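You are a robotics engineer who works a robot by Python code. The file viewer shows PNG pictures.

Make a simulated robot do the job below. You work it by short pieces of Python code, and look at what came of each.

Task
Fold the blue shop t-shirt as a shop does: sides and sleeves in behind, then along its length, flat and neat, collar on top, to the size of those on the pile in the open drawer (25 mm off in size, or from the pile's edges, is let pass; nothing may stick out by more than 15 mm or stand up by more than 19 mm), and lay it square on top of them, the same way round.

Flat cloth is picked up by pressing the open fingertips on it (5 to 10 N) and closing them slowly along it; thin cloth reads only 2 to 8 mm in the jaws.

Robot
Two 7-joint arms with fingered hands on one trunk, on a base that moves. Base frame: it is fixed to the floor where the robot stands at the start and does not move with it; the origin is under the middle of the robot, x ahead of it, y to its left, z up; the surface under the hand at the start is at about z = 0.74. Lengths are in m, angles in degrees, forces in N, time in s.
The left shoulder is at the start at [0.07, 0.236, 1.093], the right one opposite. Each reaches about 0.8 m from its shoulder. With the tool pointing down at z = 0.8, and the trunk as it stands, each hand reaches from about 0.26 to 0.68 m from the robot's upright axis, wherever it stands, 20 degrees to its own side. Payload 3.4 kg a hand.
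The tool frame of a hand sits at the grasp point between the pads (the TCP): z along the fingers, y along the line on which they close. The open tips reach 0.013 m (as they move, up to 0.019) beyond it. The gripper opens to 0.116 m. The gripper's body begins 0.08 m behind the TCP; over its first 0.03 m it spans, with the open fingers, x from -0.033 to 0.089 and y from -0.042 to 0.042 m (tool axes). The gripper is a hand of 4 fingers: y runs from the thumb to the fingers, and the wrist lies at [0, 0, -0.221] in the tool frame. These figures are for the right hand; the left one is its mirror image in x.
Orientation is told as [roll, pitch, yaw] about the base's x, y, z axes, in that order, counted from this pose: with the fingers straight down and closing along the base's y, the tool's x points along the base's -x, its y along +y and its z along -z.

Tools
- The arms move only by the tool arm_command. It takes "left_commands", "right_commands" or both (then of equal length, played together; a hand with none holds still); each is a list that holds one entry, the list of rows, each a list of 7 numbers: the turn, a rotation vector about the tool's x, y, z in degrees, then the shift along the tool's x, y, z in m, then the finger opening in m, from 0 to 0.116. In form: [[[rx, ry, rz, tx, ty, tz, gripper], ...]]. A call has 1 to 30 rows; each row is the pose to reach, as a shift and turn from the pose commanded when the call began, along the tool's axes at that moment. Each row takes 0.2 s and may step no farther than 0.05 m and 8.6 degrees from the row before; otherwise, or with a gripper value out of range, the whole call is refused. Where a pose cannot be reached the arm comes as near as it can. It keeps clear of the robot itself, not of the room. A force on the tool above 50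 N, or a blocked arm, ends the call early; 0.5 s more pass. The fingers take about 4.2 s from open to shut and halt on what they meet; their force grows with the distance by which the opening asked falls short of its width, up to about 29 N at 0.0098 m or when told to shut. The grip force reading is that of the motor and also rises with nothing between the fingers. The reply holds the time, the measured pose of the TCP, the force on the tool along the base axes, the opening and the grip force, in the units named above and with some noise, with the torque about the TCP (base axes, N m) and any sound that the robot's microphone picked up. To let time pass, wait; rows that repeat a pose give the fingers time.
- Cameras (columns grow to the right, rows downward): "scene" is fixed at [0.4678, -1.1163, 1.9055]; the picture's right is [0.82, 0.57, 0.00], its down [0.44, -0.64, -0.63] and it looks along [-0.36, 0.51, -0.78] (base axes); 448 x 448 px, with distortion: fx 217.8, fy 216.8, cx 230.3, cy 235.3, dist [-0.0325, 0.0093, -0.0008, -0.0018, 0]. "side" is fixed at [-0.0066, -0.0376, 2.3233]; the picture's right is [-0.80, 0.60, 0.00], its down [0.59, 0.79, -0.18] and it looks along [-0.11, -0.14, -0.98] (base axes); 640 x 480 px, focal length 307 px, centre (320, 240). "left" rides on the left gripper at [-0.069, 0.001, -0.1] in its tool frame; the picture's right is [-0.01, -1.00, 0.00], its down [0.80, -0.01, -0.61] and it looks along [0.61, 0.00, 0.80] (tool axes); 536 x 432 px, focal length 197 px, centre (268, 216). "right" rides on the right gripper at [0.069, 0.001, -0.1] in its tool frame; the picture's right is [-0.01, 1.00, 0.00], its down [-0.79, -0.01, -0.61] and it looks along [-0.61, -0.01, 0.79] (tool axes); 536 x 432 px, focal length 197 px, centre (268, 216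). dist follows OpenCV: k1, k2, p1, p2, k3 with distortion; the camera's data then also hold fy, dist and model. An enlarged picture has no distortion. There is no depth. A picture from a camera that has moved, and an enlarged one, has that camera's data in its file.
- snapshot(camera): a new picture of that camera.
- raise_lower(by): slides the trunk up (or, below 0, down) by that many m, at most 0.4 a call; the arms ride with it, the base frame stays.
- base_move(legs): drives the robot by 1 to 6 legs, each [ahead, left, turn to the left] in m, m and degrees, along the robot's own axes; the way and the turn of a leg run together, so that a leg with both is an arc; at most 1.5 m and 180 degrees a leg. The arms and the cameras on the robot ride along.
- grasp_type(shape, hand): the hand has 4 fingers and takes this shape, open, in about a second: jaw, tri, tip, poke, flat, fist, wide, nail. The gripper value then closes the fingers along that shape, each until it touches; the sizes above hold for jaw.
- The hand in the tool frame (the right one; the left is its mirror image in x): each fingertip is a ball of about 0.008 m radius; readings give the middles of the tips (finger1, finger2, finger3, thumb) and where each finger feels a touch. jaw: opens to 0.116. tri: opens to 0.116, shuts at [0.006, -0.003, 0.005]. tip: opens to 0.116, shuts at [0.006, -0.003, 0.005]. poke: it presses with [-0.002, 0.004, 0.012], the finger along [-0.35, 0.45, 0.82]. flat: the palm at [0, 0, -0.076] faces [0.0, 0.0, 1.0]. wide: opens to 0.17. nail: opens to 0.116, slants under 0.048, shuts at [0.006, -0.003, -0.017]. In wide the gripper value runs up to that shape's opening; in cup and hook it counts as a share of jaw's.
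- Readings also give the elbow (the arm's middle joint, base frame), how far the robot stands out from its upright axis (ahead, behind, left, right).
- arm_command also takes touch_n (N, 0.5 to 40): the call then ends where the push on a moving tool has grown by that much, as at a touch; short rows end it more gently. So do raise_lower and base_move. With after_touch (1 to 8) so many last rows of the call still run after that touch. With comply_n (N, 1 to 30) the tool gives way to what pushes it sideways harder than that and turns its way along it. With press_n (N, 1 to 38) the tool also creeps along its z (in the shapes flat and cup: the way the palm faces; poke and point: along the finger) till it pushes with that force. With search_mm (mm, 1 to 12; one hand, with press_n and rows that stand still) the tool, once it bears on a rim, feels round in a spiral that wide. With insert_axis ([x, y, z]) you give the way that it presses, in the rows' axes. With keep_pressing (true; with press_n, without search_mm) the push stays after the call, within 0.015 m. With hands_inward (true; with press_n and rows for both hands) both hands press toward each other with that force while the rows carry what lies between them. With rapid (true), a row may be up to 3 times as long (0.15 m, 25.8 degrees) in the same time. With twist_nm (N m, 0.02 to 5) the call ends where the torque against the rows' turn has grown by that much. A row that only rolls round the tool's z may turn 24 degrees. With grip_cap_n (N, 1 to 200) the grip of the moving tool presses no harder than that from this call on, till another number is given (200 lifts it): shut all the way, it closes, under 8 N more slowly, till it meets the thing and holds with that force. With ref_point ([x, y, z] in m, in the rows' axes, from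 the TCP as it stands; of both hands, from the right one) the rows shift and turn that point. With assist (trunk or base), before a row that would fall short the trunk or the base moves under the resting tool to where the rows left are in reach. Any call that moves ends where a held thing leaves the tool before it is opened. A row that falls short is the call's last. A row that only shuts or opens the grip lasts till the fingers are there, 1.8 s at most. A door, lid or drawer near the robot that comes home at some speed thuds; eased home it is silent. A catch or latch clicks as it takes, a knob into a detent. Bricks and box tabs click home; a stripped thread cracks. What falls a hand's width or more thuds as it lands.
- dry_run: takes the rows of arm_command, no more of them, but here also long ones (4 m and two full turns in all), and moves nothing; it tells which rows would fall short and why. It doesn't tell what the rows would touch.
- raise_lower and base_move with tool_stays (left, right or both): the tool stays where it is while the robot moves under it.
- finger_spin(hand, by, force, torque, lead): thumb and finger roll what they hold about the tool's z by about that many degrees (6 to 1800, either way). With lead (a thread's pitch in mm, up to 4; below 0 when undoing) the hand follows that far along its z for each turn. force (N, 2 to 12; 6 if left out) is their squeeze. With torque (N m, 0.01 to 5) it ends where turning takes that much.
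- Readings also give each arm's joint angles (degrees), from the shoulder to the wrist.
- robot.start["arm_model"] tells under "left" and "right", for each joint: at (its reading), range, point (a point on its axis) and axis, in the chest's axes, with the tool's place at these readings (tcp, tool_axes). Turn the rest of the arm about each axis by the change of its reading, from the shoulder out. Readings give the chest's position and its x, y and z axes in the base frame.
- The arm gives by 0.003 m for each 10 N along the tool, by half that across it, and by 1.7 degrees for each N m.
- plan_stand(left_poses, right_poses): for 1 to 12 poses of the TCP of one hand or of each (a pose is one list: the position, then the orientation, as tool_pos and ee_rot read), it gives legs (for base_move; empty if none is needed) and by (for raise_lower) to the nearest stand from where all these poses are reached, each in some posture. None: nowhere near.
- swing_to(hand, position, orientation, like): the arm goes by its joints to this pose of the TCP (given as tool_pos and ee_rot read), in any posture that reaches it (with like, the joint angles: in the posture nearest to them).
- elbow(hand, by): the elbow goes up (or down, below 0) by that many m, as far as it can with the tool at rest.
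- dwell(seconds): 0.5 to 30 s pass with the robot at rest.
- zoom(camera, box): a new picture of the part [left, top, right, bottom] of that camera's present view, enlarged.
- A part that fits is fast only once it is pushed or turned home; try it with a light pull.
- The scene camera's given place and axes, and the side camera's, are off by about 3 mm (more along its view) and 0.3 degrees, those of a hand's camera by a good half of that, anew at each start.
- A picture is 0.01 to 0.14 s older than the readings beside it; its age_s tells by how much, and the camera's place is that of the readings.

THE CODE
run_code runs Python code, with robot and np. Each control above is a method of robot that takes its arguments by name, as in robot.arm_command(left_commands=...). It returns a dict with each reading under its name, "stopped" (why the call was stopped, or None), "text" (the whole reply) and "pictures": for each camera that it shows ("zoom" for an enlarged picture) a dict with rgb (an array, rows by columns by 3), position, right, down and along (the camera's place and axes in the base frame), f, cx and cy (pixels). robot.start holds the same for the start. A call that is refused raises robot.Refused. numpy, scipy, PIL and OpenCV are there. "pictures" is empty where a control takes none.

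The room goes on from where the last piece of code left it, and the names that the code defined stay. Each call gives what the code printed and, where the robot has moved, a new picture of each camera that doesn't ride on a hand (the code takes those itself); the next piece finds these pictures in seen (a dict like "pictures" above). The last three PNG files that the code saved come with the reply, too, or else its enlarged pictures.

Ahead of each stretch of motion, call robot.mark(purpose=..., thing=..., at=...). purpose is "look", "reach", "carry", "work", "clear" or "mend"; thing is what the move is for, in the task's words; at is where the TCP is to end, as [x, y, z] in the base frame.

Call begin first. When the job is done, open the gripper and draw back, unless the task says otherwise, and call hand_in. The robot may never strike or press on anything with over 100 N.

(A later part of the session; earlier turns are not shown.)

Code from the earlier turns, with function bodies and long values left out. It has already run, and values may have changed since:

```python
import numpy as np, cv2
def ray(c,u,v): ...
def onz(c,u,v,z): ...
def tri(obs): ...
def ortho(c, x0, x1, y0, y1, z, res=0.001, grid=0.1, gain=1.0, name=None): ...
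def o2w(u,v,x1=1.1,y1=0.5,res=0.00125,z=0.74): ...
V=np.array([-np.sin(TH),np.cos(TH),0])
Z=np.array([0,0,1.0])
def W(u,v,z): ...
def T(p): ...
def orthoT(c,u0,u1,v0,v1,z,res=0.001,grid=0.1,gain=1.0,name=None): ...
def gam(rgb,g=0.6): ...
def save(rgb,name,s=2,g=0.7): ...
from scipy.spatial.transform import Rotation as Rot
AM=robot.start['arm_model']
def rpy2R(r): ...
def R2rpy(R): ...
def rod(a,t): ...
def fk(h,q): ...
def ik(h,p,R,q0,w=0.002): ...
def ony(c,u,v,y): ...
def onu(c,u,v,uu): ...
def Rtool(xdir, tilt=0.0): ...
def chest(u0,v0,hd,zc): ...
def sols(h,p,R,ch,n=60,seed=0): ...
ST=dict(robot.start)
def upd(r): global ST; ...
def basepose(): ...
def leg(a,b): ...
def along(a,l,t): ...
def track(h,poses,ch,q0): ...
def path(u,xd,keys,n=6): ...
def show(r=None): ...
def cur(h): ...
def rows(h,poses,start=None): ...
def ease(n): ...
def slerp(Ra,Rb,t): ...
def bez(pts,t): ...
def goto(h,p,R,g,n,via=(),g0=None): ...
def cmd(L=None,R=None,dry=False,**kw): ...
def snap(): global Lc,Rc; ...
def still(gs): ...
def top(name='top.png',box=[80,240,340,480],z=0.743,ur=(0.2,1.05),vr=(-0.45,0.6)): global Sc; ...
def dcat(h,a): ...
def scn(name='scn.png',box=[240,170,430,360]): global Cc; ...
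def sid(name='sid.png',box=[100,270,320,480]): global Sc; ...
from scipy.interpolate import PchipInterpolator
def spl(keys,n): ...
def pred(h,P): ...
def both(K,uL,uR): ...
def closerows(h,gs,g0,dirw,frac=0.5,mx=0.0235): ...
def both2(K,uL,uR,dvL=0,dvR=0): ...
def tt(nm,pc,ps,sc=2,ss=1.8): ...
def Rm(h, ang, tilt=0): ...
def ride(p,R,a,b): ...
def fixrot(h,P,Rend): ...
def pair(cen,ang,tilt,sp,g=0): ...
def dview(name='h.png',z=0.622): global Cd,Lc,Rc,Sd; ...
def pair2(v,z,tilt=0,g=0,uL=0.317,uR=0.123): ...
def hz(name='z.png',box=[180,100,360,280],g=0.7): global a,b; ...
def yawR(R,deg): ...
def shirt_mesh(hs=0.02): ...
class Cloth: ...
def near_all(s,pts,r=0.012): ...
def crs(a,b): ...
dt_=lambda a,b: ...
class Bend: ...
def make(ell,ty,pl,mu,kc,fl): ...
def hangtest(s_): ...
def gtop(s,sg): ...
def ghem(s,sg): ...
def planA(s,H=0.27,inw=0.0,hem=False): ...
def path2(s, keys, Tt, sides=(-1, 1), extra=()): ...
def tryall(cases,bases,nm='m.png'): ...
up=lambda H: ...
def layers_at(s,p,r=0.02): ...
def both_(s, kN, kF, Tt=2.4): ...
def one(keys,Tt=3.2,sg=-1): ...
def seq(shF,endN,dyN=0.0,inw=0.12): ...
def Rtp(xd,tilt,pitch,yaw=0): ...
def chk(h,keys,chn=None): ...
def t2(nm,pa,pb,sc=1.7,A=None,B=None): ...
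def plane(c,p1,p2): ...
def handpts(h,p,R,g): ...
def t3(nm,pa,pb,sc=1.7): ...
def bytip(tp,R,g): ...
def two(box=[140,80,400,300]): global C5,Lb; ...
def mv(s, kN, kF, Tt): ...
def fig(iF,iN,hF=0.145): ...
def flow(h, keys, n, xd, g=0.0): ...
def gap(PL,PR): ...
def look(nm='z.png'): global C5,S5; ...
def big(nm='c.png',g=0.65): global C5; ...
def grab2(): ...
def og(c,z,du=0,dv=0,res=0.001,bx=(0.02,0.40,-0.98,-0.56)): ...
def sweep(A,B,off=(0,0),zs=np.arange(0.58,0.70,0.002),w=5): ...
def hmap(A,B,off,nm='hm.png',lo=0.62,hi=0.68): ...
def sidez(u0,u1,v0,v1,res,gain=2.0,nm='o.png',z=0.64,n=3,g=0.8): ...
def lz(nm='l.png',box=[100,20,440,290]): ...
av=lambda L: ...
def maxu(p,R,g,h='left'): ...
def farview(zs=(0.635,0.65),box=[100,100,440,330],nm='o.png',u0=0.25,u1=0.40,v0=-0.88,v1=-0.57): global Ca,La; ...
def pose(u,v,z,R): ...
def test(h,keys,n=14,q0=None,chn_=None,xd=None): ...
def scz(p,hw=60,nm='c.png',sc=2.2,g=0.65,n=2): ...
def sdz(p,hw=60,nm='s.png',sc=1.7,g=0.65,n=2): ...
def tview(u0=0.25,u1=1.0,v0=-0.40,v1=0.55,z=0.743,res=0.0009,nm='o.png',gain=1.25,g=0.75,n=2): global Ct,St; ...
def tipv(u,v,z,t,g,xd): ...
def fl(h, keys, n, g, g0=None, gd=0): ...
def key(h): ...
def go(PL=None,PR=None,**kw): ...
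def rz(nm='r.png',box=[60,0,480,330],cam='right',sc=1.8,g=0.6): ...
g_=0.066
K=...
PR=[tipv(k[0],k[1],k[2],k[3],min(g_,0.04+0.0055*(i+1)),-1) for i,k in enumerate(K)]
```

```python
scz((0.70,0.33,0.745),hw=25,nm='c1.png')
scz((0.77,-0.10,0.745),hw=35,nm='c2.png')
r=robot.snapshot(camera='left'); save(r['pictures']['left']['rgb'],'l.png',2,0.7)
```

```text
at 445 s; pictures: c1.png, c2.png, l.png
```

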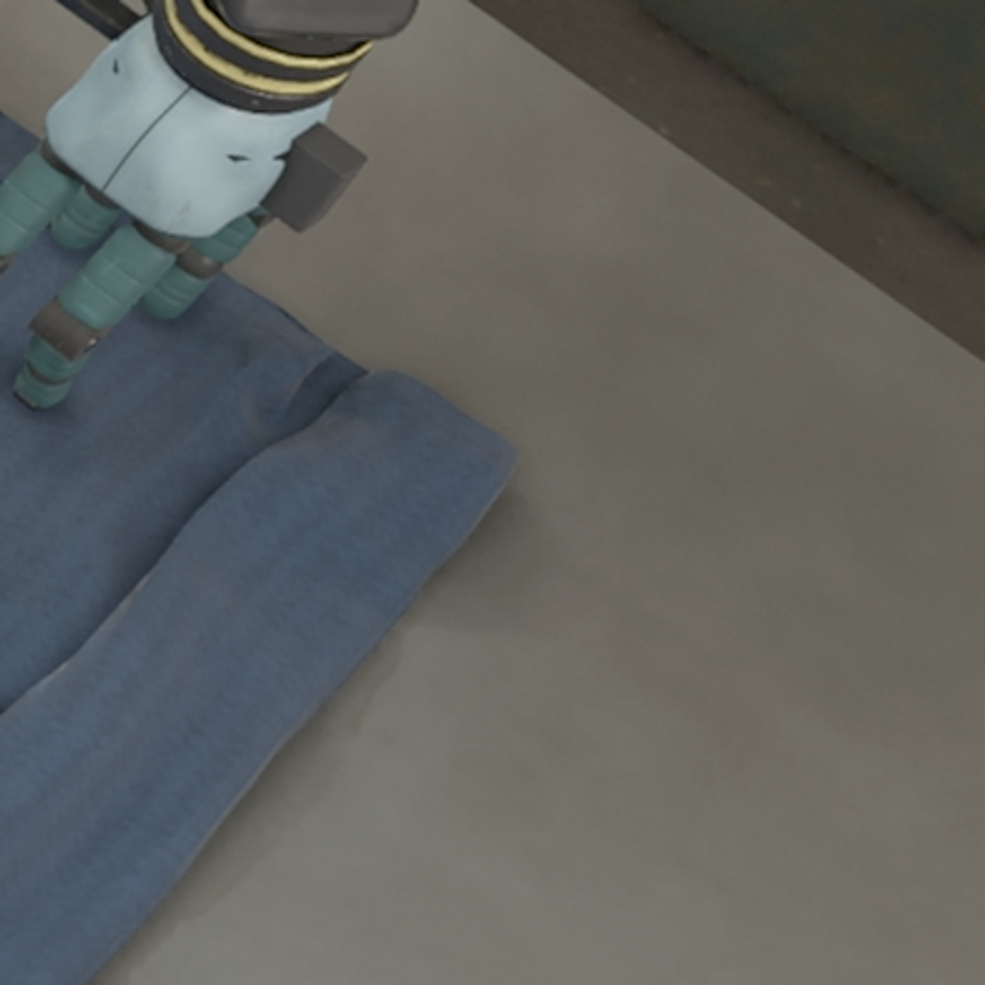

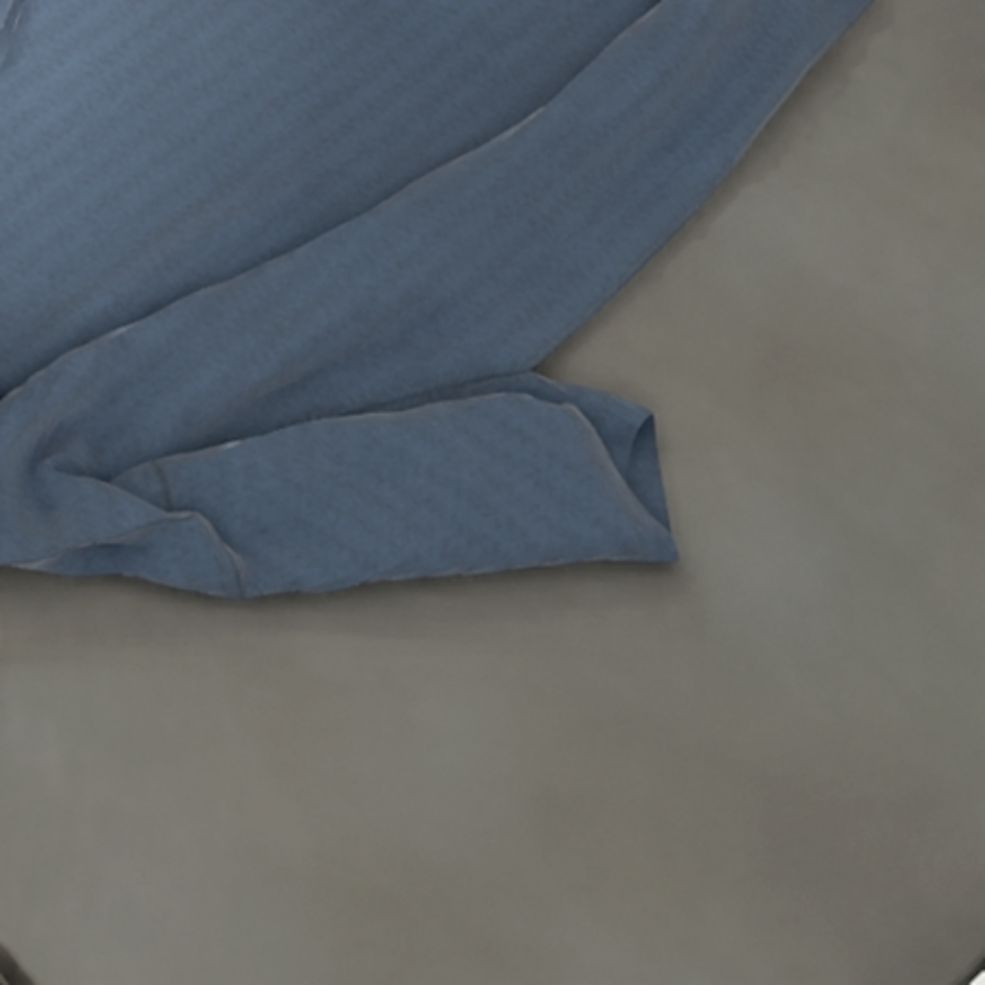

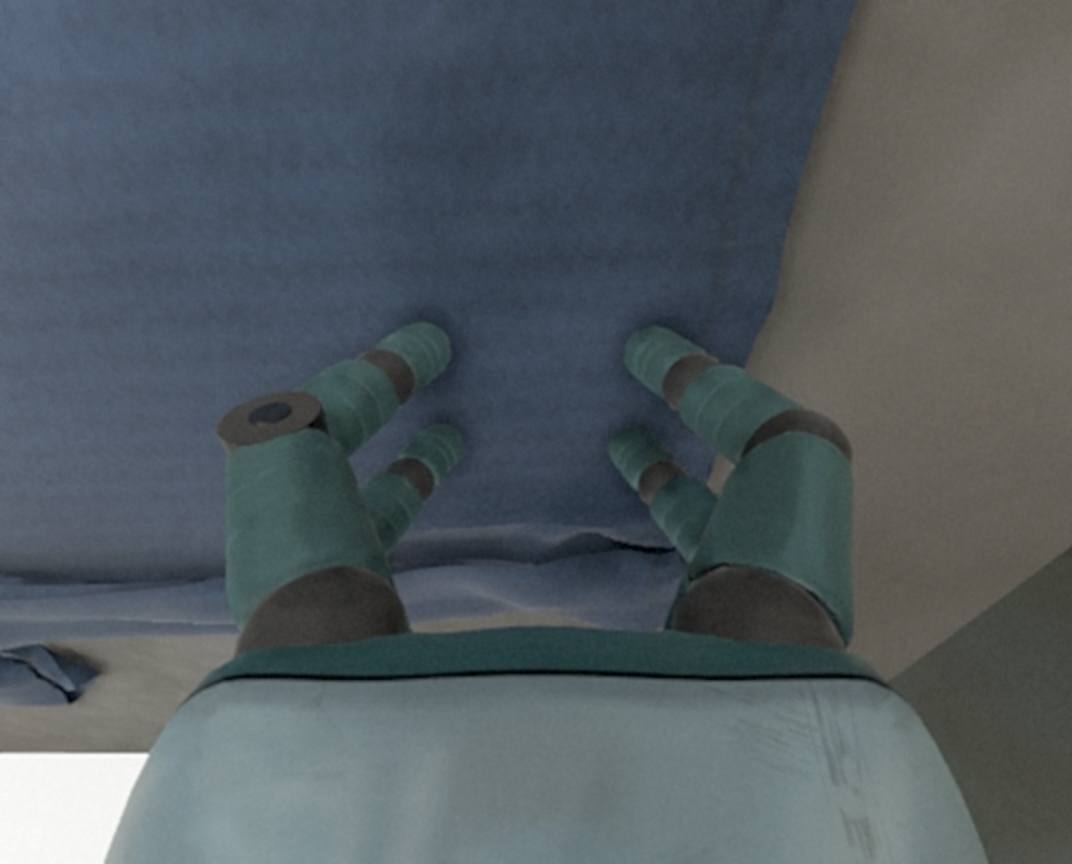

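```python
print('scene',T(seen['scene']['position']),'side',T(seen['side']['position']))
cA=scz((0.49,-0.17,0.745),hw=28,nm='c1.png')
cB=scz((0.40,0.30,0.745),hw=22,nm='c2.png')
sA=sdz((0.49,-0.17,0.745),hw=40,nm='s1.png')
```

```text
scene [ 0.8413 -0.8701  1.9055] side [ 0.0075 -0.0374  2.3233]
at 445 s; pictures: c1.png, c2.png, s1.png
```

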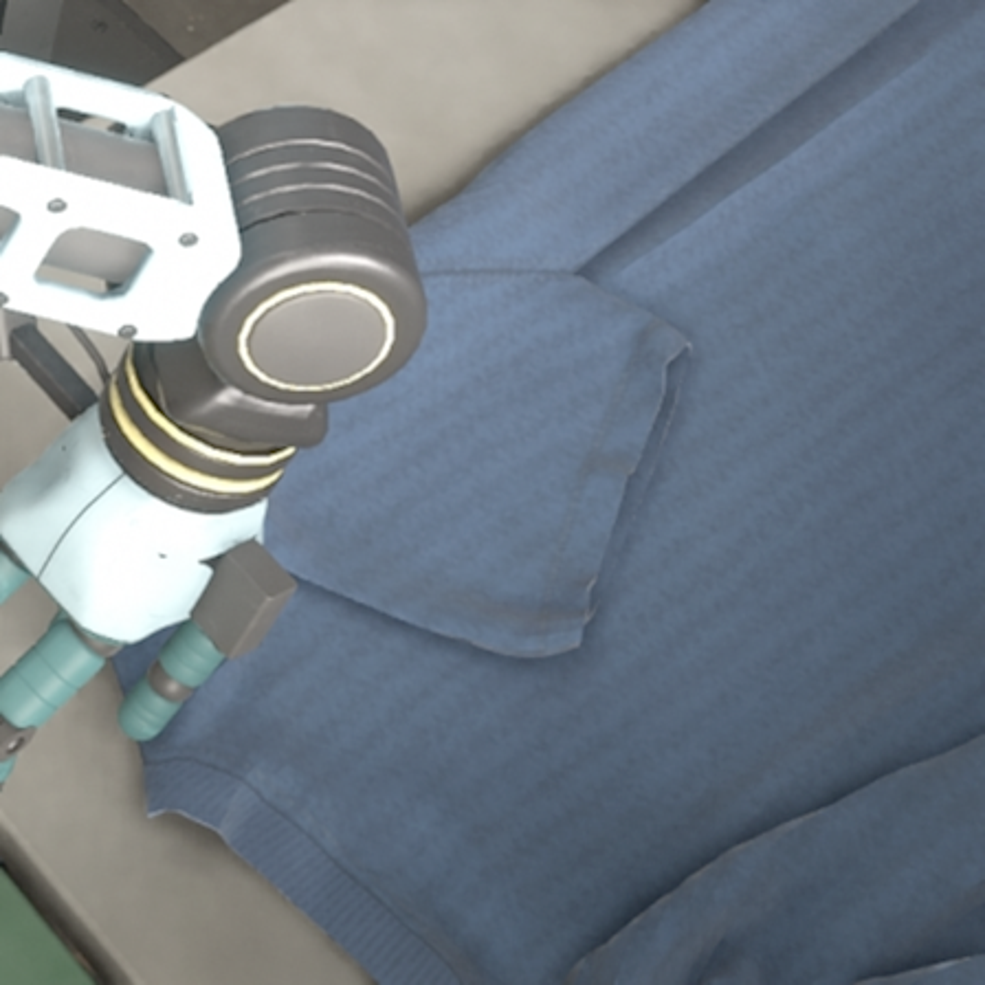

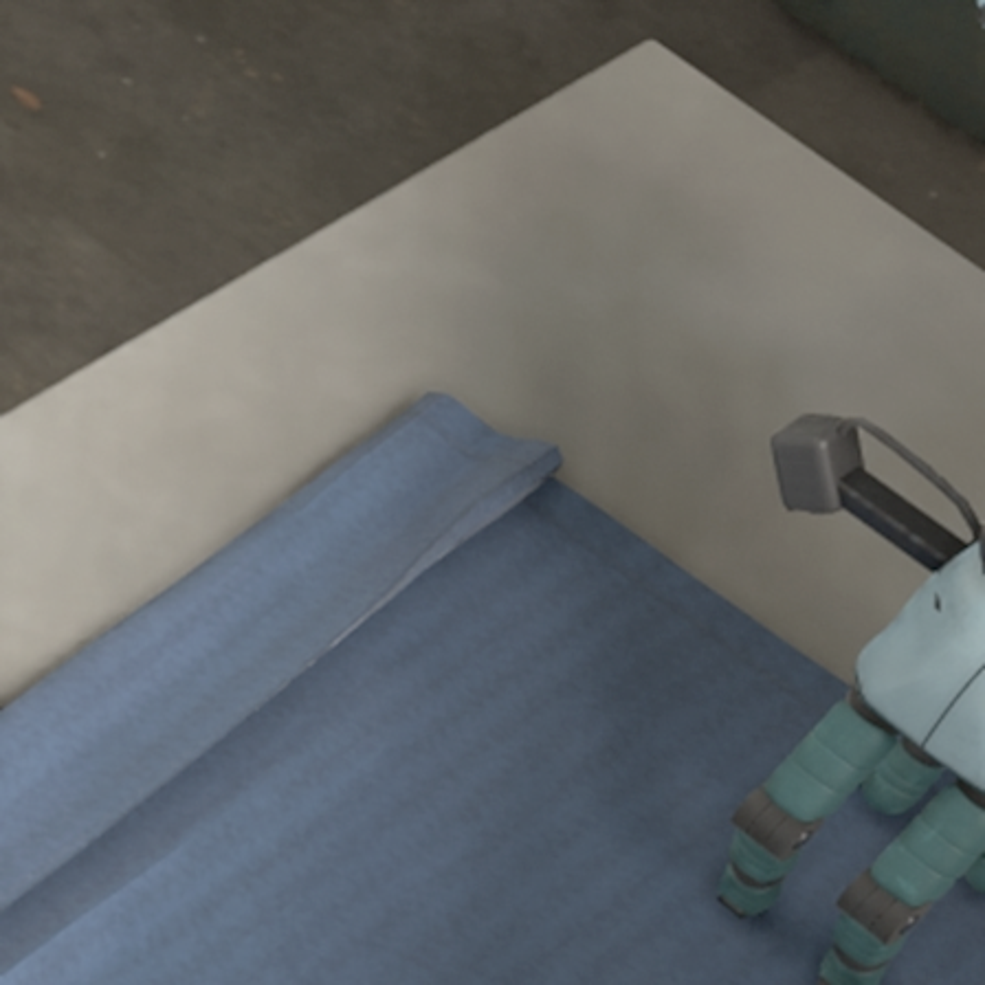

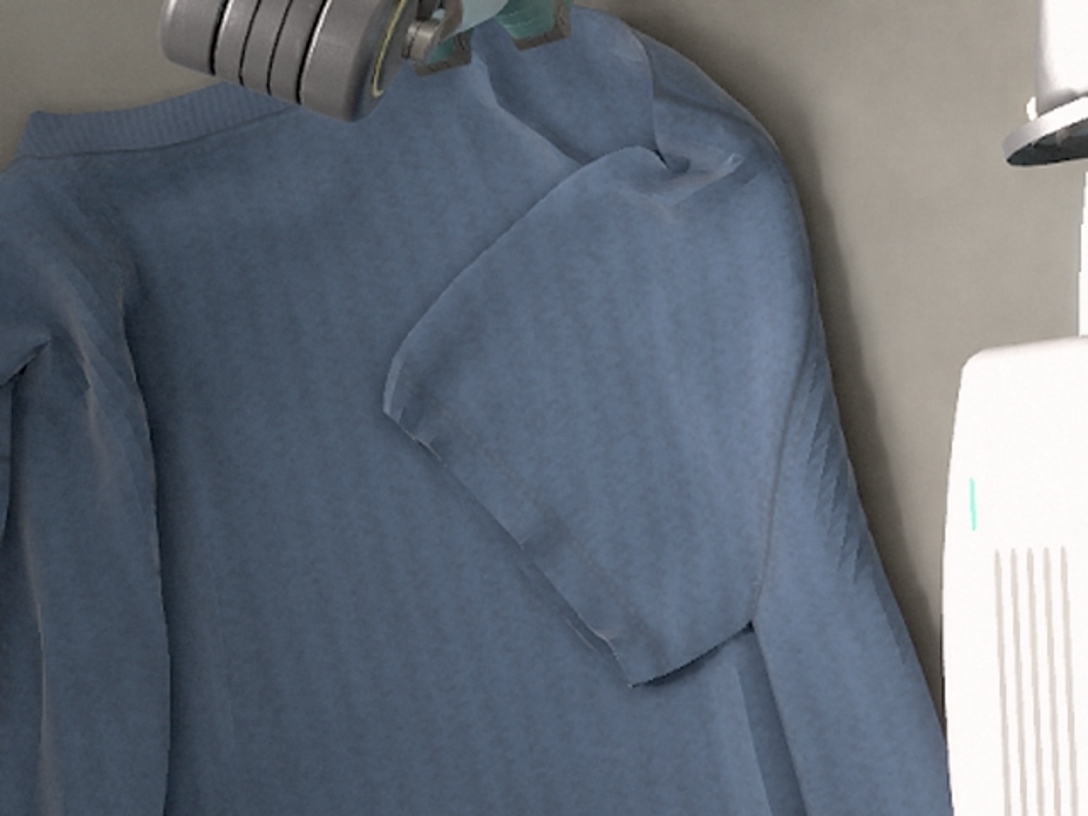

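```python
for nm,a,b in (('tip',(581,645),(384,411)),('low',(690,347),(631,686)),('armpit',(578,272),(752,624))):
    p,e=tri([(cA,a[0]/2.2,a[1]/2.2),(sA,b[0]/1.7,b[1]/1.7)]); print(nm,np.round(T(p),4),np.round(e,4))
sB=sdz((0.39,0.30,0.745),hw=28,nm='s2.png')
R1=rz('r.png',box=[0,100,300,400],cam='right',sc=2.2)
r=robot.snapshot(camera='right'); save(r['pictures']['right']['rgb'],'r0.png',2,0.7)
```

```text
tip [ 0.5469 -0.1882  0.7471] [0.0001 0.0001]
low [ 0.4808 -0.0663  0.7442] [0.0001 0.0001]
armpit [ 0.4336 -0.076   0.7429] [0.0005 0.0005]
at 445 s; pictures: s2.png, r.png, r0.png
```

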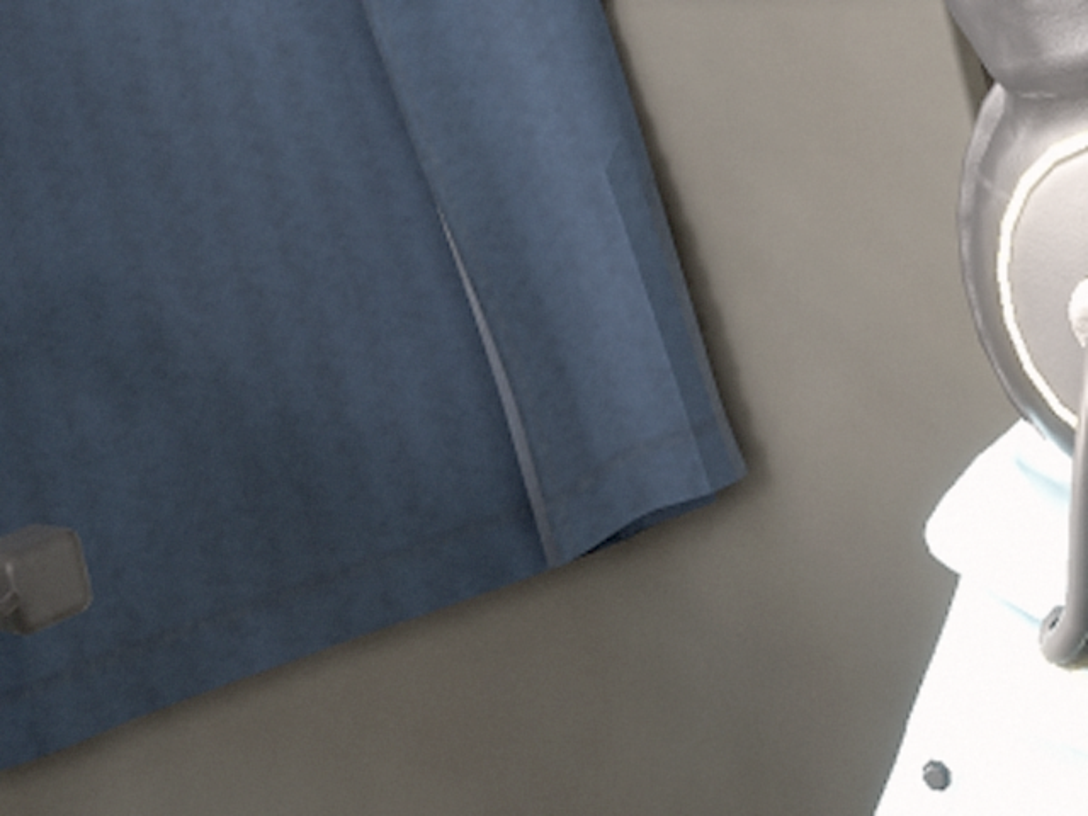

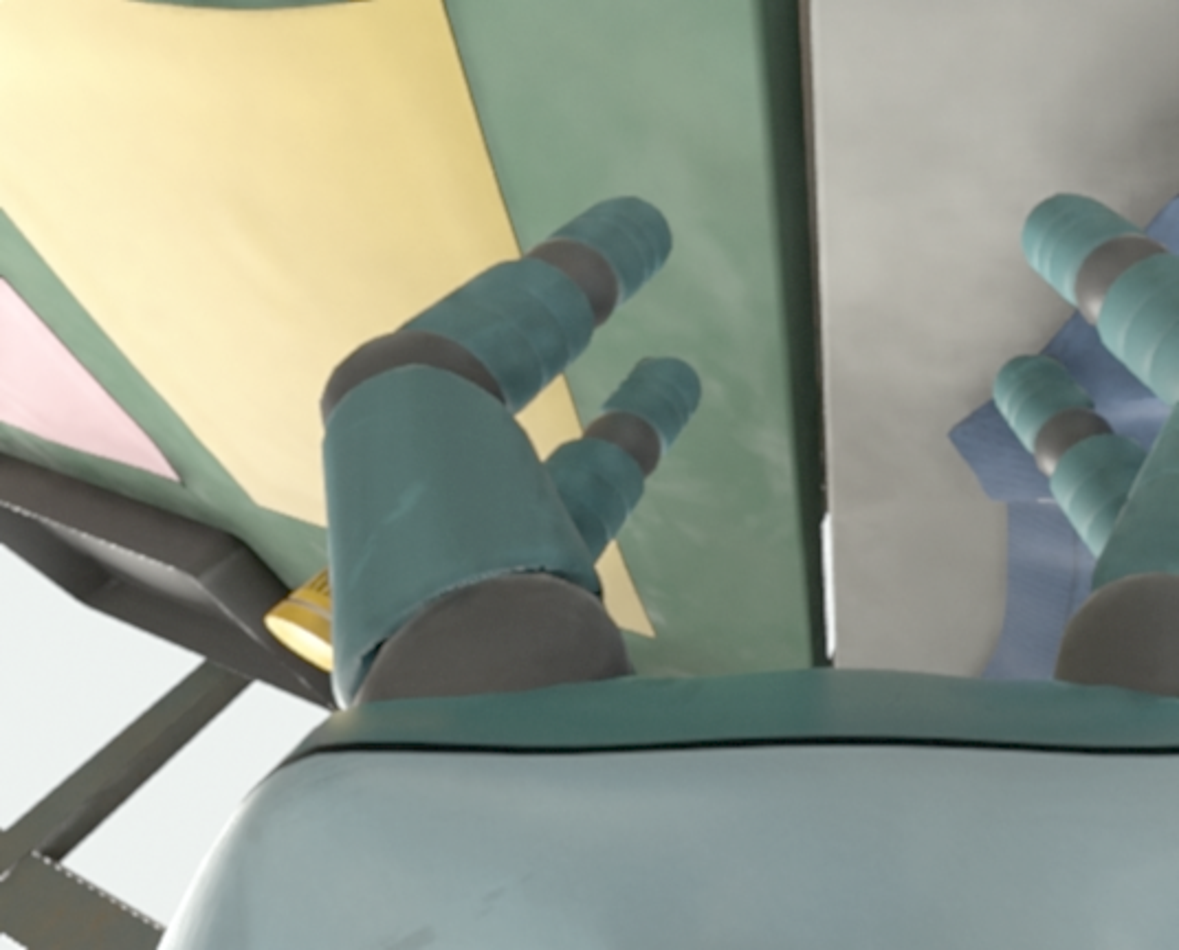

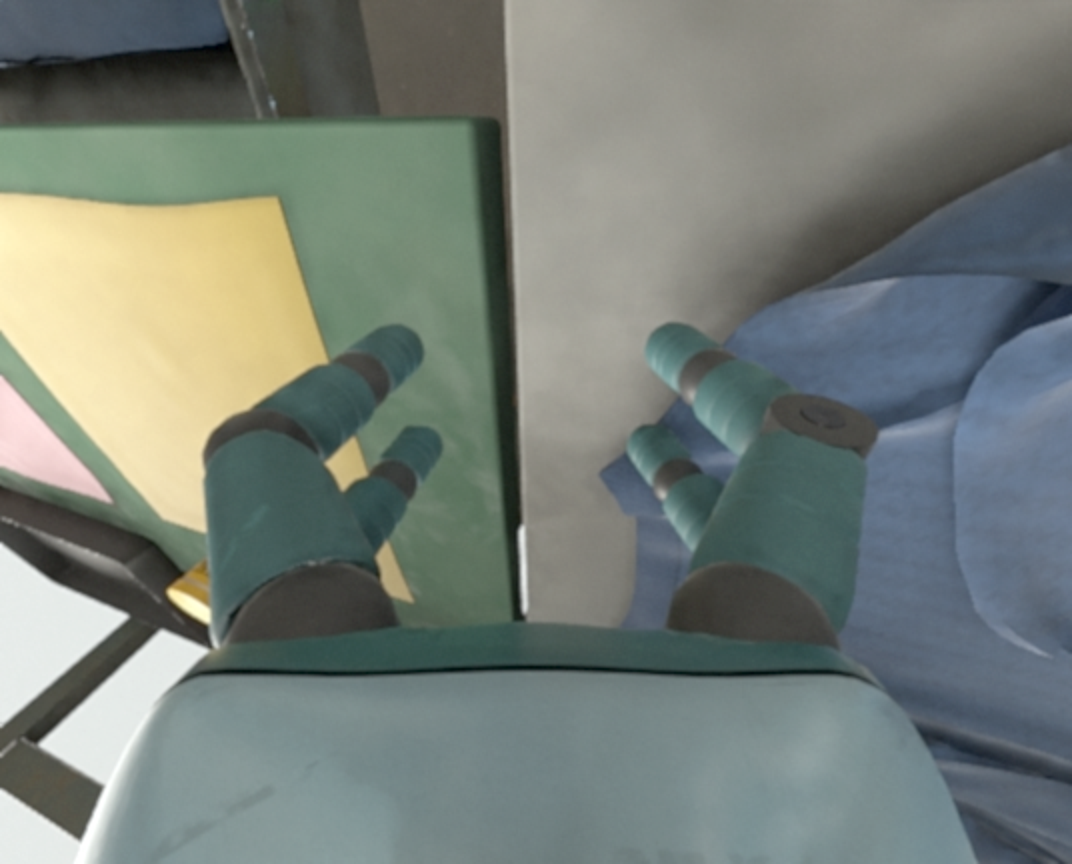

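```python
for nm,a,b in (('corner lo',(560,463),(549,567)),('corner hi',(556,447),(556,565)),('edge',(312,665),(437,205)),('fold',(435,393),(745,475))):
    p,e=tri([(cB,a[0]/2.2,a[1]/2.2),(sB,b[0]/1.7,b[1]/1.7)]); print(nm,np.round(T(p),4),np.round(e,4))
for a in ((440,632),(500,652),(540,657),(380,607),(300,575)):
    print(a,[np.round(T(onz(cA,a[0]/2.2,a[1]/2.2,z)),3)[:2].tolist() for z in (0.745,0.755)])
for a in ((395,355),(430,305),(500,230),(580,168),(640,148)):
    print(a,[np.round(T(onz(sA,a[0]/1.7,a[1]/1.7,z)),3)[:2].tolist() for z in (0.745,0.755)])
def wk(h,u,v,z,tilt,yaw,g,pitch=0):
    # key of the TCP from the place of the lower fingertips (those on the wrist's side)
    R=Rtp(1 if h=='left' else -1,tilt,pitch,yaw); e=R[:,1]*np.sign(R[2,1])
    return (*T(W(u,v,z)+e*(g/2+0.008)-R[:,2]*0.005),tilt,pitch,yaw)
print(AM['left']['range'],AM['right']['range'])
kl=key('left'); kr=key('right'); print(np.round(kl,3),np.round(kr,3))
def tk(h,P,q0=None,ch=None):
    ch=ch or (np.array(ST['chest position']),np.array(ST['chest axes']).T)
    o=track(h,[(p,R) for p,R,g in P],ch,q0 if q0 is not None else ST[h+'_joint angles'])
    rg=np.array(AM[h]['range']); Q=np.array([s[0] for s in o]); mg=np.minimum(Q-rg[:,0],rg[:,1]-Q).min(0)
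    print(h,'err',round(max(s[1] for s in o),4),round(max(s[2] for s in o),1),'q',np.round(Q[-1]).tolist(),'margin',round(mg.min()),int(mg.argmin()),'elbow',np.round(o[-1][3],2).tolist(),'zmin',round(min(s[3][2] for s in o),2))
    return Q[-1]
for tl,yw in ((30,-90),(-30,90)):
    k1=wk('left',0.435,0.295,0.757,tl,yw,0.05); k2=wk('left',0.375,0.295,0.757,tl,yw,0.05); k3=(k2[0]+0.11,*k2[1:])
    P=fl('left',[kl,(0.53,0.285,0.80,tl/3,0,yw/3),k1,k2,k3],30,0.05); tk('left',P); print(cmd(P,None,dry=True)['text'][:300])
k1=wk('right',0.525,-0.255,0.755,-30,32,0.05); k2=wk('right',0.495,-0.205,0.755,-30,32,0.05); k3=(k2[0]+0.115,*k2[1:])
P=fl('right',[kr,(0.49,-0.31,0.80,-8,0,12),k1,k2,k3],30,0.05); tk('right',P); print(cmd(None,P,dry=True)['text'][:300])
```

```text
corner lo [0.3979 0.3336 0.7437] [0.0004 0.0004]
corner hi [0.3947 0.3322 0.7495] [0.0004 0.0004]
edge [0.4046 0.2428 0.7078] [0.0114 0.0114]
fold [0.3497 0.3291 0.7369] [0.003 0.003]
(440, 632) [[0.515, -0.224], [0.518, -0.229]]
(500, 652) [[0.533, -0.212], [0.535, -0.218]]
(540, 657) [[0.542, -0.202], [0.544, -0.208]]
(380, 607) [[0.497, -0.234], [0.5, -0.24]]
(300, 575) [[0.472, -0.249], [0.475, -0.254]]
(395, 355) [[0.54, -0.207], [0.536, -0.206]]
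(430, 305) [[0.523, -0.222], [0.52, -0.221]]
(500, 230) [[0.492, -0.242], [0.489, -0.241]]
(580, 168) [[0.458, -0.257], [0.455, -0.256]]
(640, 148) [[0.435, -0.258], [0.432, -0.257]]
[[-66.0, 170.0], [-23.0, 147.0], [-147.0, 147.0], [2.0, 144.0], [-164.0, 164.0], [-115.0, 115.0], [-172.0, 172.0]] [[-66.0, 170.0], [-23.0, 147.0], [-147.0, 147.0], [2.0, 144.0], [-164.0, 164.0], [-115.0, 115.0], [-172.0, 172.0]]
[0.56  0.279 0.756 0.    0.    0.3  ] [ 0.463 -0.368  0.774 18.     0.1    0.1  ]
left err 0.0 0.0 q [63.0, 55.0, -81.0, 89.0, 91.0, -102.0, -147.0] margin 13 5 elbow [0.31, 0.43, 1.05] zmin 1.05
every row is in reach
left fingertips at the last pose, as now bent (base frame): [[0.512, 0.137, 0.79], [0.498, 0.102, 0.79], [0.553, 0.081, 0.756], [0.567, 0.116, 0.757]]
left err 0.0 0.0 q [59.0, 54.0, -75.0, 89.0, 88.0, -104.0, 33.0] margin 11 5 elbow [0.31, 0.43, 1.04] zmin 1.04
every row is in reach
left fingertips at the last pose, as now bent (base frame): [[0.553, 0.081, 0.756], [0.567, 0.116, 0.756], [0.512, 0.137, 0.79], [0.498, 0.102, 0.791]]
right err 0.0 0.0 q [68.0, 40.0, -84.0, 68.0, -72.0, 80.0, 81.0] margin 22 3 elbow [0.39, -0.4, 1.04] zmin 1.04
every row is in reach
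right fingertips at the last pose, as now bent (base frame): [[0.463, -0.354, 0.793], [0.5, -0.347, 0.793], [0.514, -0.416, 0.752], [0.476, -0.423, 0.752]]
at 445 s; pictures: scene, side
```

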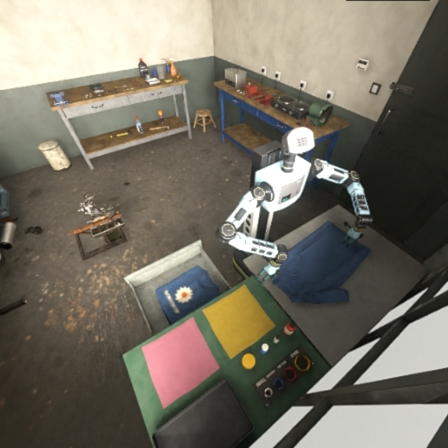

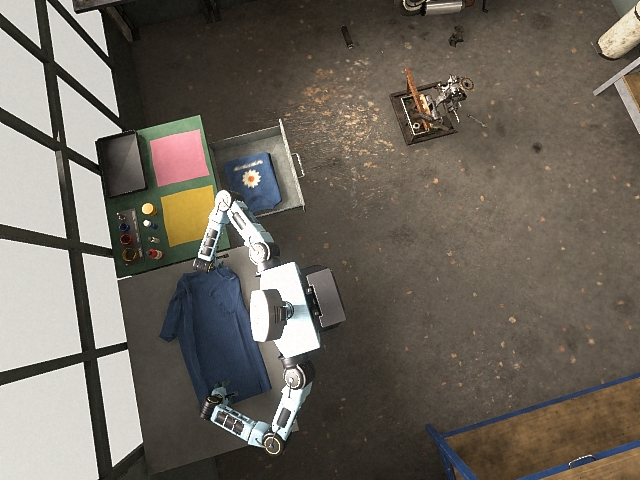

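```python
def sk(h,side,u,v,z,tilt,yaw,g,pitch=0):
    # TCP key from the ball centres of one side's fingertips (side=+1: those toward +v before the yaw)
    R=Rtp(1 if h=='left' else -1,tilt,pitch,yaw); d=Rot.from_rotvec(Z*np.radians(yaw)).apply(V); e=R[:,1]*np.sign(R[:,1]@d)
    return (*T(W(u,v,z)-side*e*(g/2+0.008)-R[:,2]*0.005),tilt,pitch,yaw)
def kp(h,k,g): return (W(*k[:3]),Rtp(1 if h=='left' else -1,*k[3:6]),float(g))
def tips(h): return np.round([T(p) for p in ST[h+'_fingertips']],4).tolist()
print(tips('left'),tips('right'))
kL=sk('left',1,0.341,0.294,0.7497,3,93,0.058); kR=sk('right',1,0.487,-0.1775,0.7562,-2,33,0.054)
print(np.round(kL,4),np.round(kR,4))
PL=fl('left',[kl,(0.55,0.281,0.785,0,0,8),(0.46,0.29,0.80,1,0,55),(kL[0]+0.005,kL[1],0.785,3,0,89),kL],22,0.058,g0=0.052)
PR=fl('right',[kr,(0.475,-0.34,0.795,14,0,4),(0.50,-0.25,0.80,3,0,24),(kR[0],kR[1]-0.002,0.783,-2,0,32),kR],22,0.054,g0=0.065)
tk('left',PL); tk('right',PR)
robot.mark(purpose='mend',thing='blue shop t-shirt',at=list(W(*kL[:3])))
r=go(PL,PR); print(tips('left'),tips('right'))
hz('z.png',box=[140,80,400,320]); tview(0.28,0.9,-0.40,0.42)
```

```text
[[-0.0303, 0.0248, 0.0056], [0.0049, 0.0383, 0.0046], [0.0303, -0.0243, 0.0053], [-0.0051, -0.0384, 0.0038]] [[0.0026, 0.0458, 0.0047], [-0.0331, 0.0321, 0.0052], [-0.0025, -0.0452, 0.0053], [0.0329, -0.0315, 0.0053]]
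[ 0.3776  0.2959  0.7566  3.      0.     93.    ] [ 0.5061 -0.207   0.76   -2.      0.     33.    ]
left err 0.0 0.0 q [48.0, 88.0, -82.0, 136.0, 61.0, -66.0, 55.0] margin 6 3 elbow [0.17, 0.49, 1.1] zmin 1.05
right err 0.0 0.0 q [67.0, 56.0, -89.0, 112.0, -107.0, 77.0, 117.0] margin 21 3 elbow [0.34, -0.45, 1.05] zmin 1.05
t 449.7 stopped None base [ 0.091 -0.015  2.1  ] chest z 1.1239 out [0.47, 0.26, 0.57, 0.51]
left T [0.3777 0.2965 0.7559] rot [2.8, -0.1, -108.5] F [-0.   0.3  0.7] w 0.0574 gf 0.1 elb [0.17  0.494 1.104] q [ 44.  89. -78. 136.  61. -66.  54.]
right T [ 0.5062 -0.2072  0.7604] rot [2.1, -0.1, 11.3] F [ 0.2 -0.2  0.1] w 0.0535 gf 0.0 elb [ 0.339 -0.457  1.056] q [  67.   56.  -90.  112. -107.   77.  117.]
[[-0.0316, 0.0275, 0.0048], [0.0047, 0.0417, 0.0049], [0.0309, -0.0278, 0.0054], [-0.0037, -0.0407, 0.0042]] [[0.0056, 0.0389, 0.0041], [-0.0304, 0.0258, 0.0055], [-0.0045, -0.0399, 0.0039], [0.0308, -0.0257, 0.0042]]
at 450 s; pictures: scene, side, z.png, o.png
```

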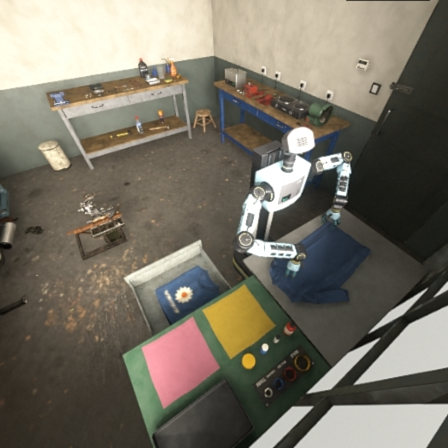

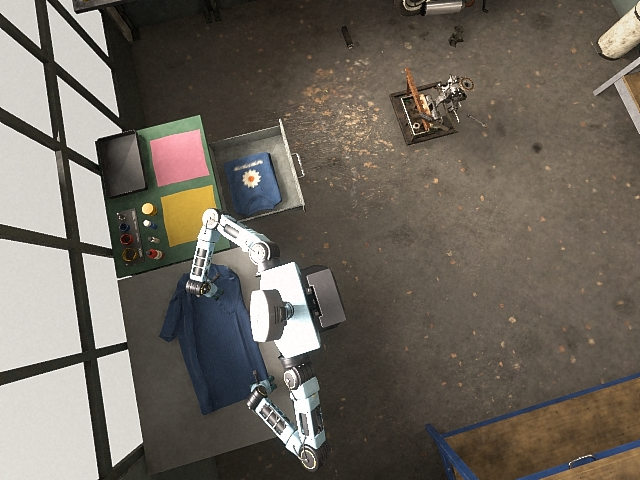

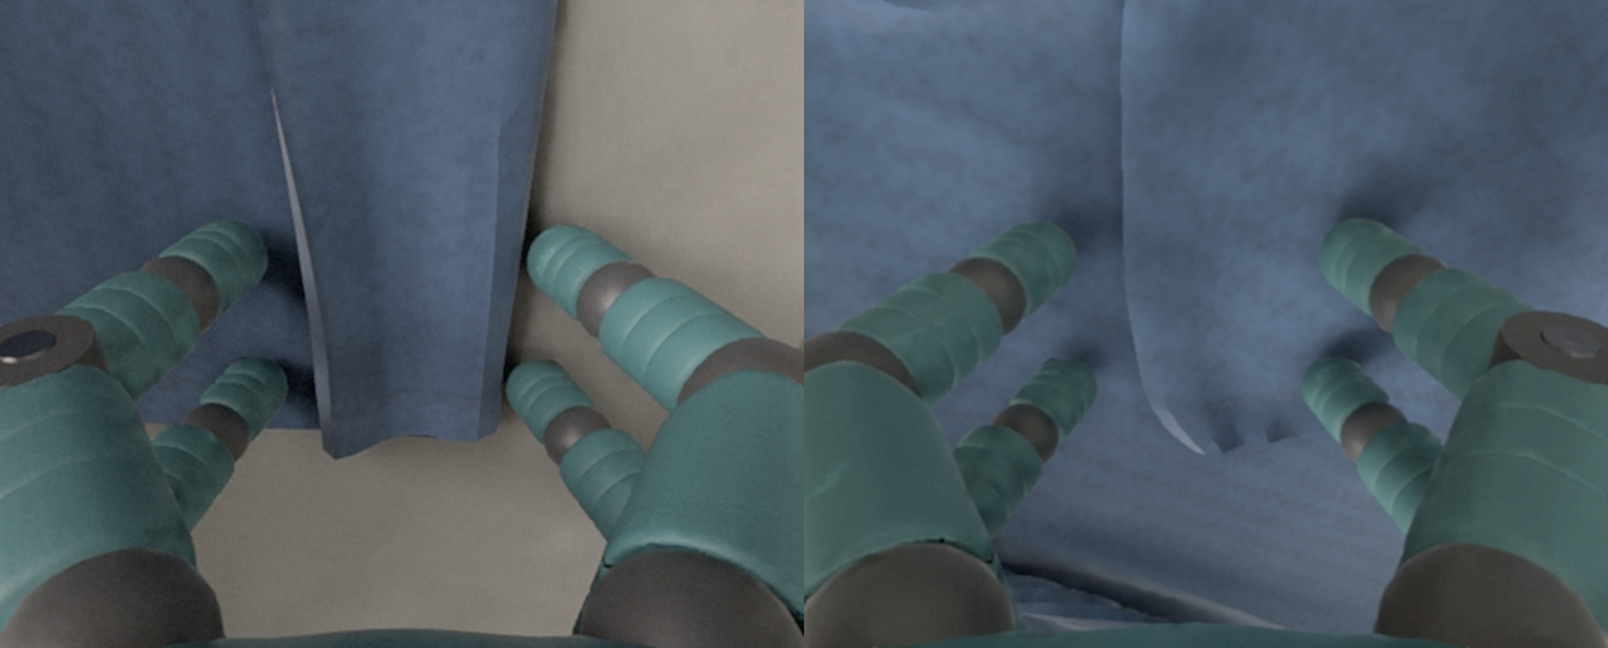

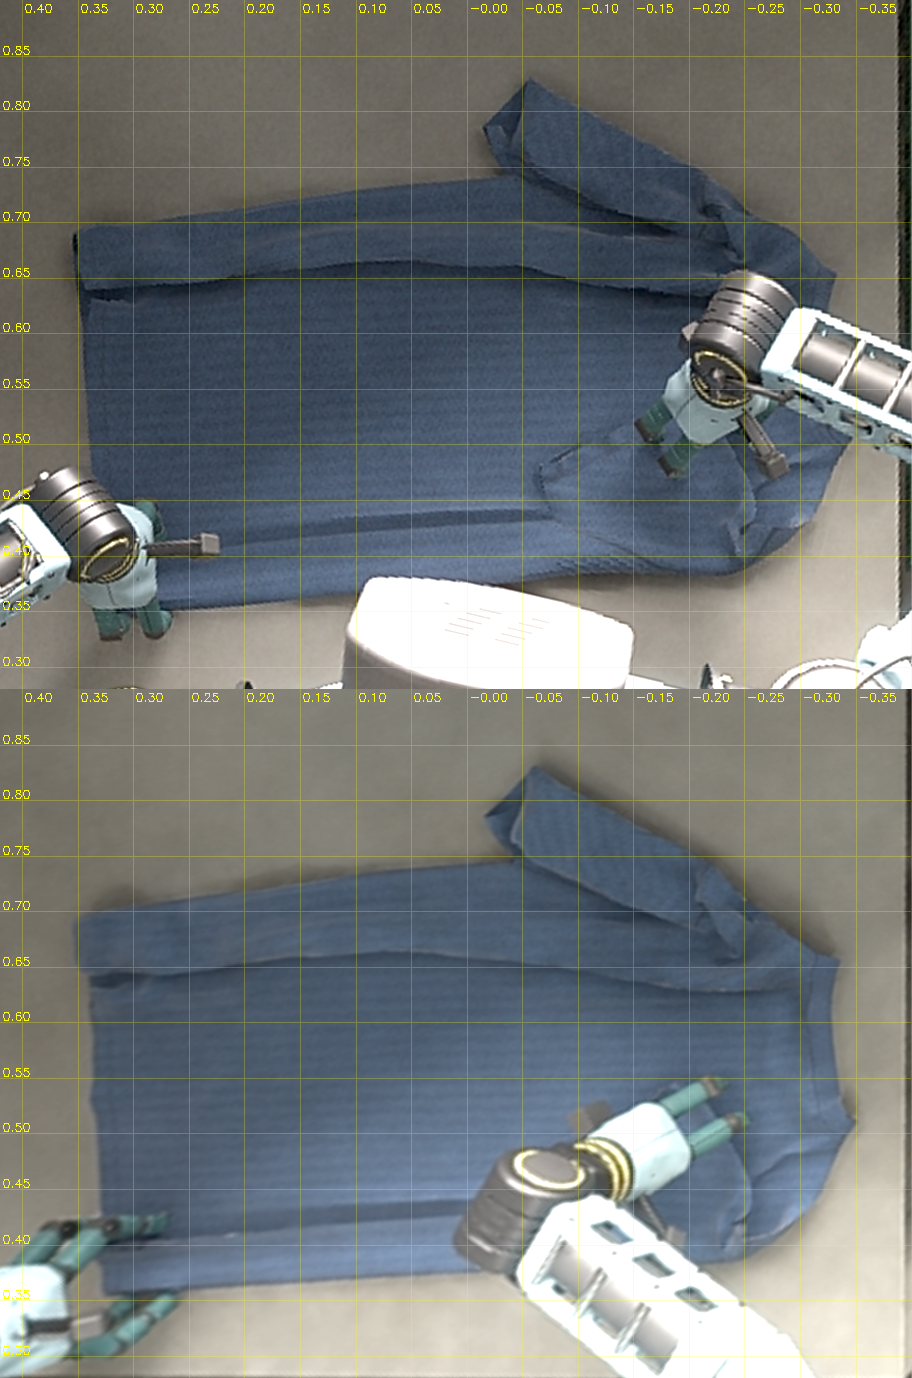

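```python
gsL=np.linspace(0.058,0.024,8)[1:]; gsR=np.linspace(0.054,0.024,8)[1:]
def lk(g): 
    k=list(sk('left',1,0.342,0.294,0.7497,3,93,g)); k[2]+=(0.058-g)*np.sin(np.radians(3)); return k
PL=[kp('left',lk(g),g) for g in gsL]
PR=[kp('right',sk('right',1,0.487,-0.1775,0.7548,-1.5,33,g),g) for g in gsR]
r=go(PL,PR)
hz('z.png',box=[140,80,400,320])
```

```text
t 451.7 stopped None base [ 0.091 -0.015  2.1  ] chest z 1.1239 out [0.45, 0.26, 0.58, 0.5]
left T [0.3614 0.2953 0.7574] rot [3.0, 0.3, -108.1] F [0.3 0.1 1. ] w 0.0162 gf 2.1 elb [0.162 0.495 1.112] q [ 43.  91. -79. 140.  58. -65.  57.]
right T [ 0.4976 -0.194   0.7589] rot [1.4, 0.2, 11.8] F [ 0.7 -1.1  0.3] w 0.0155 gf 1.2 elb [ 0.345 -0.452  1.052] q [  67.   54.  -90.  114. -109.   78.  120.]
at 452 s; pictures: scene, side, z.png
```

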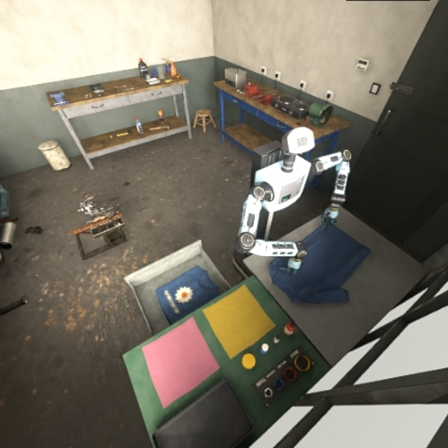

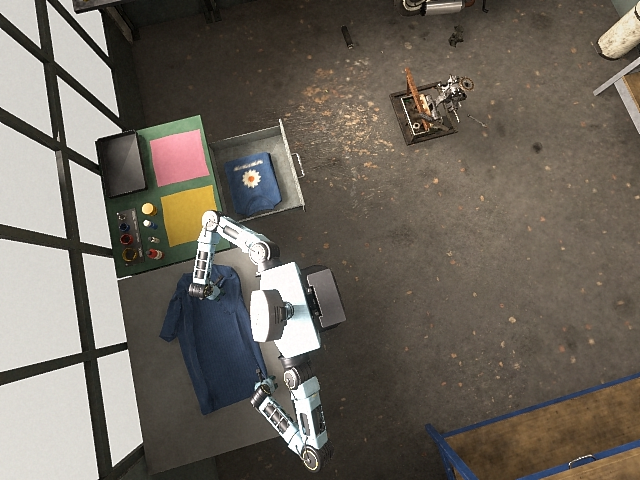

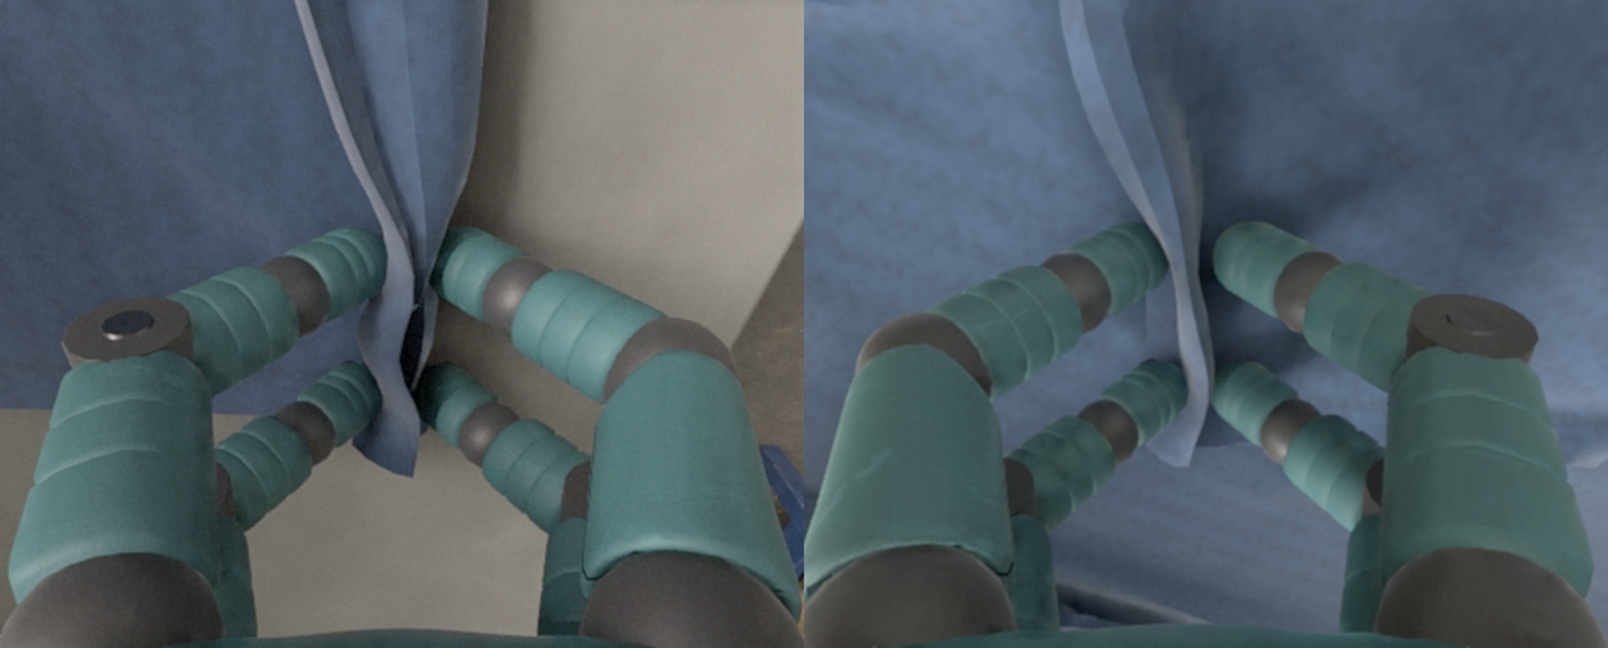

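```python
r=upd(robot.arm_command(left_commands=still([0.012,0.0,0.0]),right_commands=still([0.012,0.0,0.0]))); show()
kl=key('left'); kr=key('right')
robot.mark(purpose='work',thing='blue shop t-shirt',at=list(W(0.43,0.30,0.785)))
PL=fl('left',[kl,(0.372,0.2965,0.777,0,0,93),(0.425,0.300,0.787,-4,0,93)],11,0)
PR=fl('right',[kr,(0.505,-0.193,0.778,-2,0,32),(0.555,-0.187,0.788,-2,0,30)],11,0)
r=go(PL,PR)
hz('z.png',box=[100,20,440,320]); tview(0.28,0.9,-0.40,0.42)
```

```text
t 453.6 stopped None base [ 0.091 -0.015  2.1  ] chest z 1.1239 out [0.45, 0.26, 0.58, 0.5]
left T [0.3618 0.2954 0.7575] rot [3.0, 0.3, -108.0] F [ 0.6 -0.1  1.2] w 0.0106 gf 29.4 elb [0.162 0.495 1.112] q [ 43.  91. -79. 140.  58. -65.  57.]
right T [ 0.4976 -0.1939  0.7588] rot [1.4, 0.2, 11.8] F [ 0.5 -1.   0.2] w 0.0096 gf 29.0 elb [ 0.345 -0.452  1.052] q [  67.   54.  -90.  114. -109.   78.  120.]
t 456.8 stopped None base [ 0.091 -0.015  2.1  ] chest z 1.1247 out [0.51, 0.26, 0.57, 0.49]
left T [0.4251 0.2995 0.7868] rot [-3.6, -0.2, -108.2] F [ 0.2  0.3 -0.1] w 0.0109 gf 29.1 elb [0.207 0.487 1.084] q [ 50.  80. -71. 125.  75. -80.  47.]
right T [ 0.555  -0.1873  0.7883] rot [1.8, -0.3, 9.1] F [-0.4 -0.6  0.3] w 0.0096 gf 28.9 elb [ 0.369 -0.43   1.063] q [  72.   48.  -88.  103. -103.   80.  116.]
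at 457 s; pictures: scene, side, z.png, o.png
```

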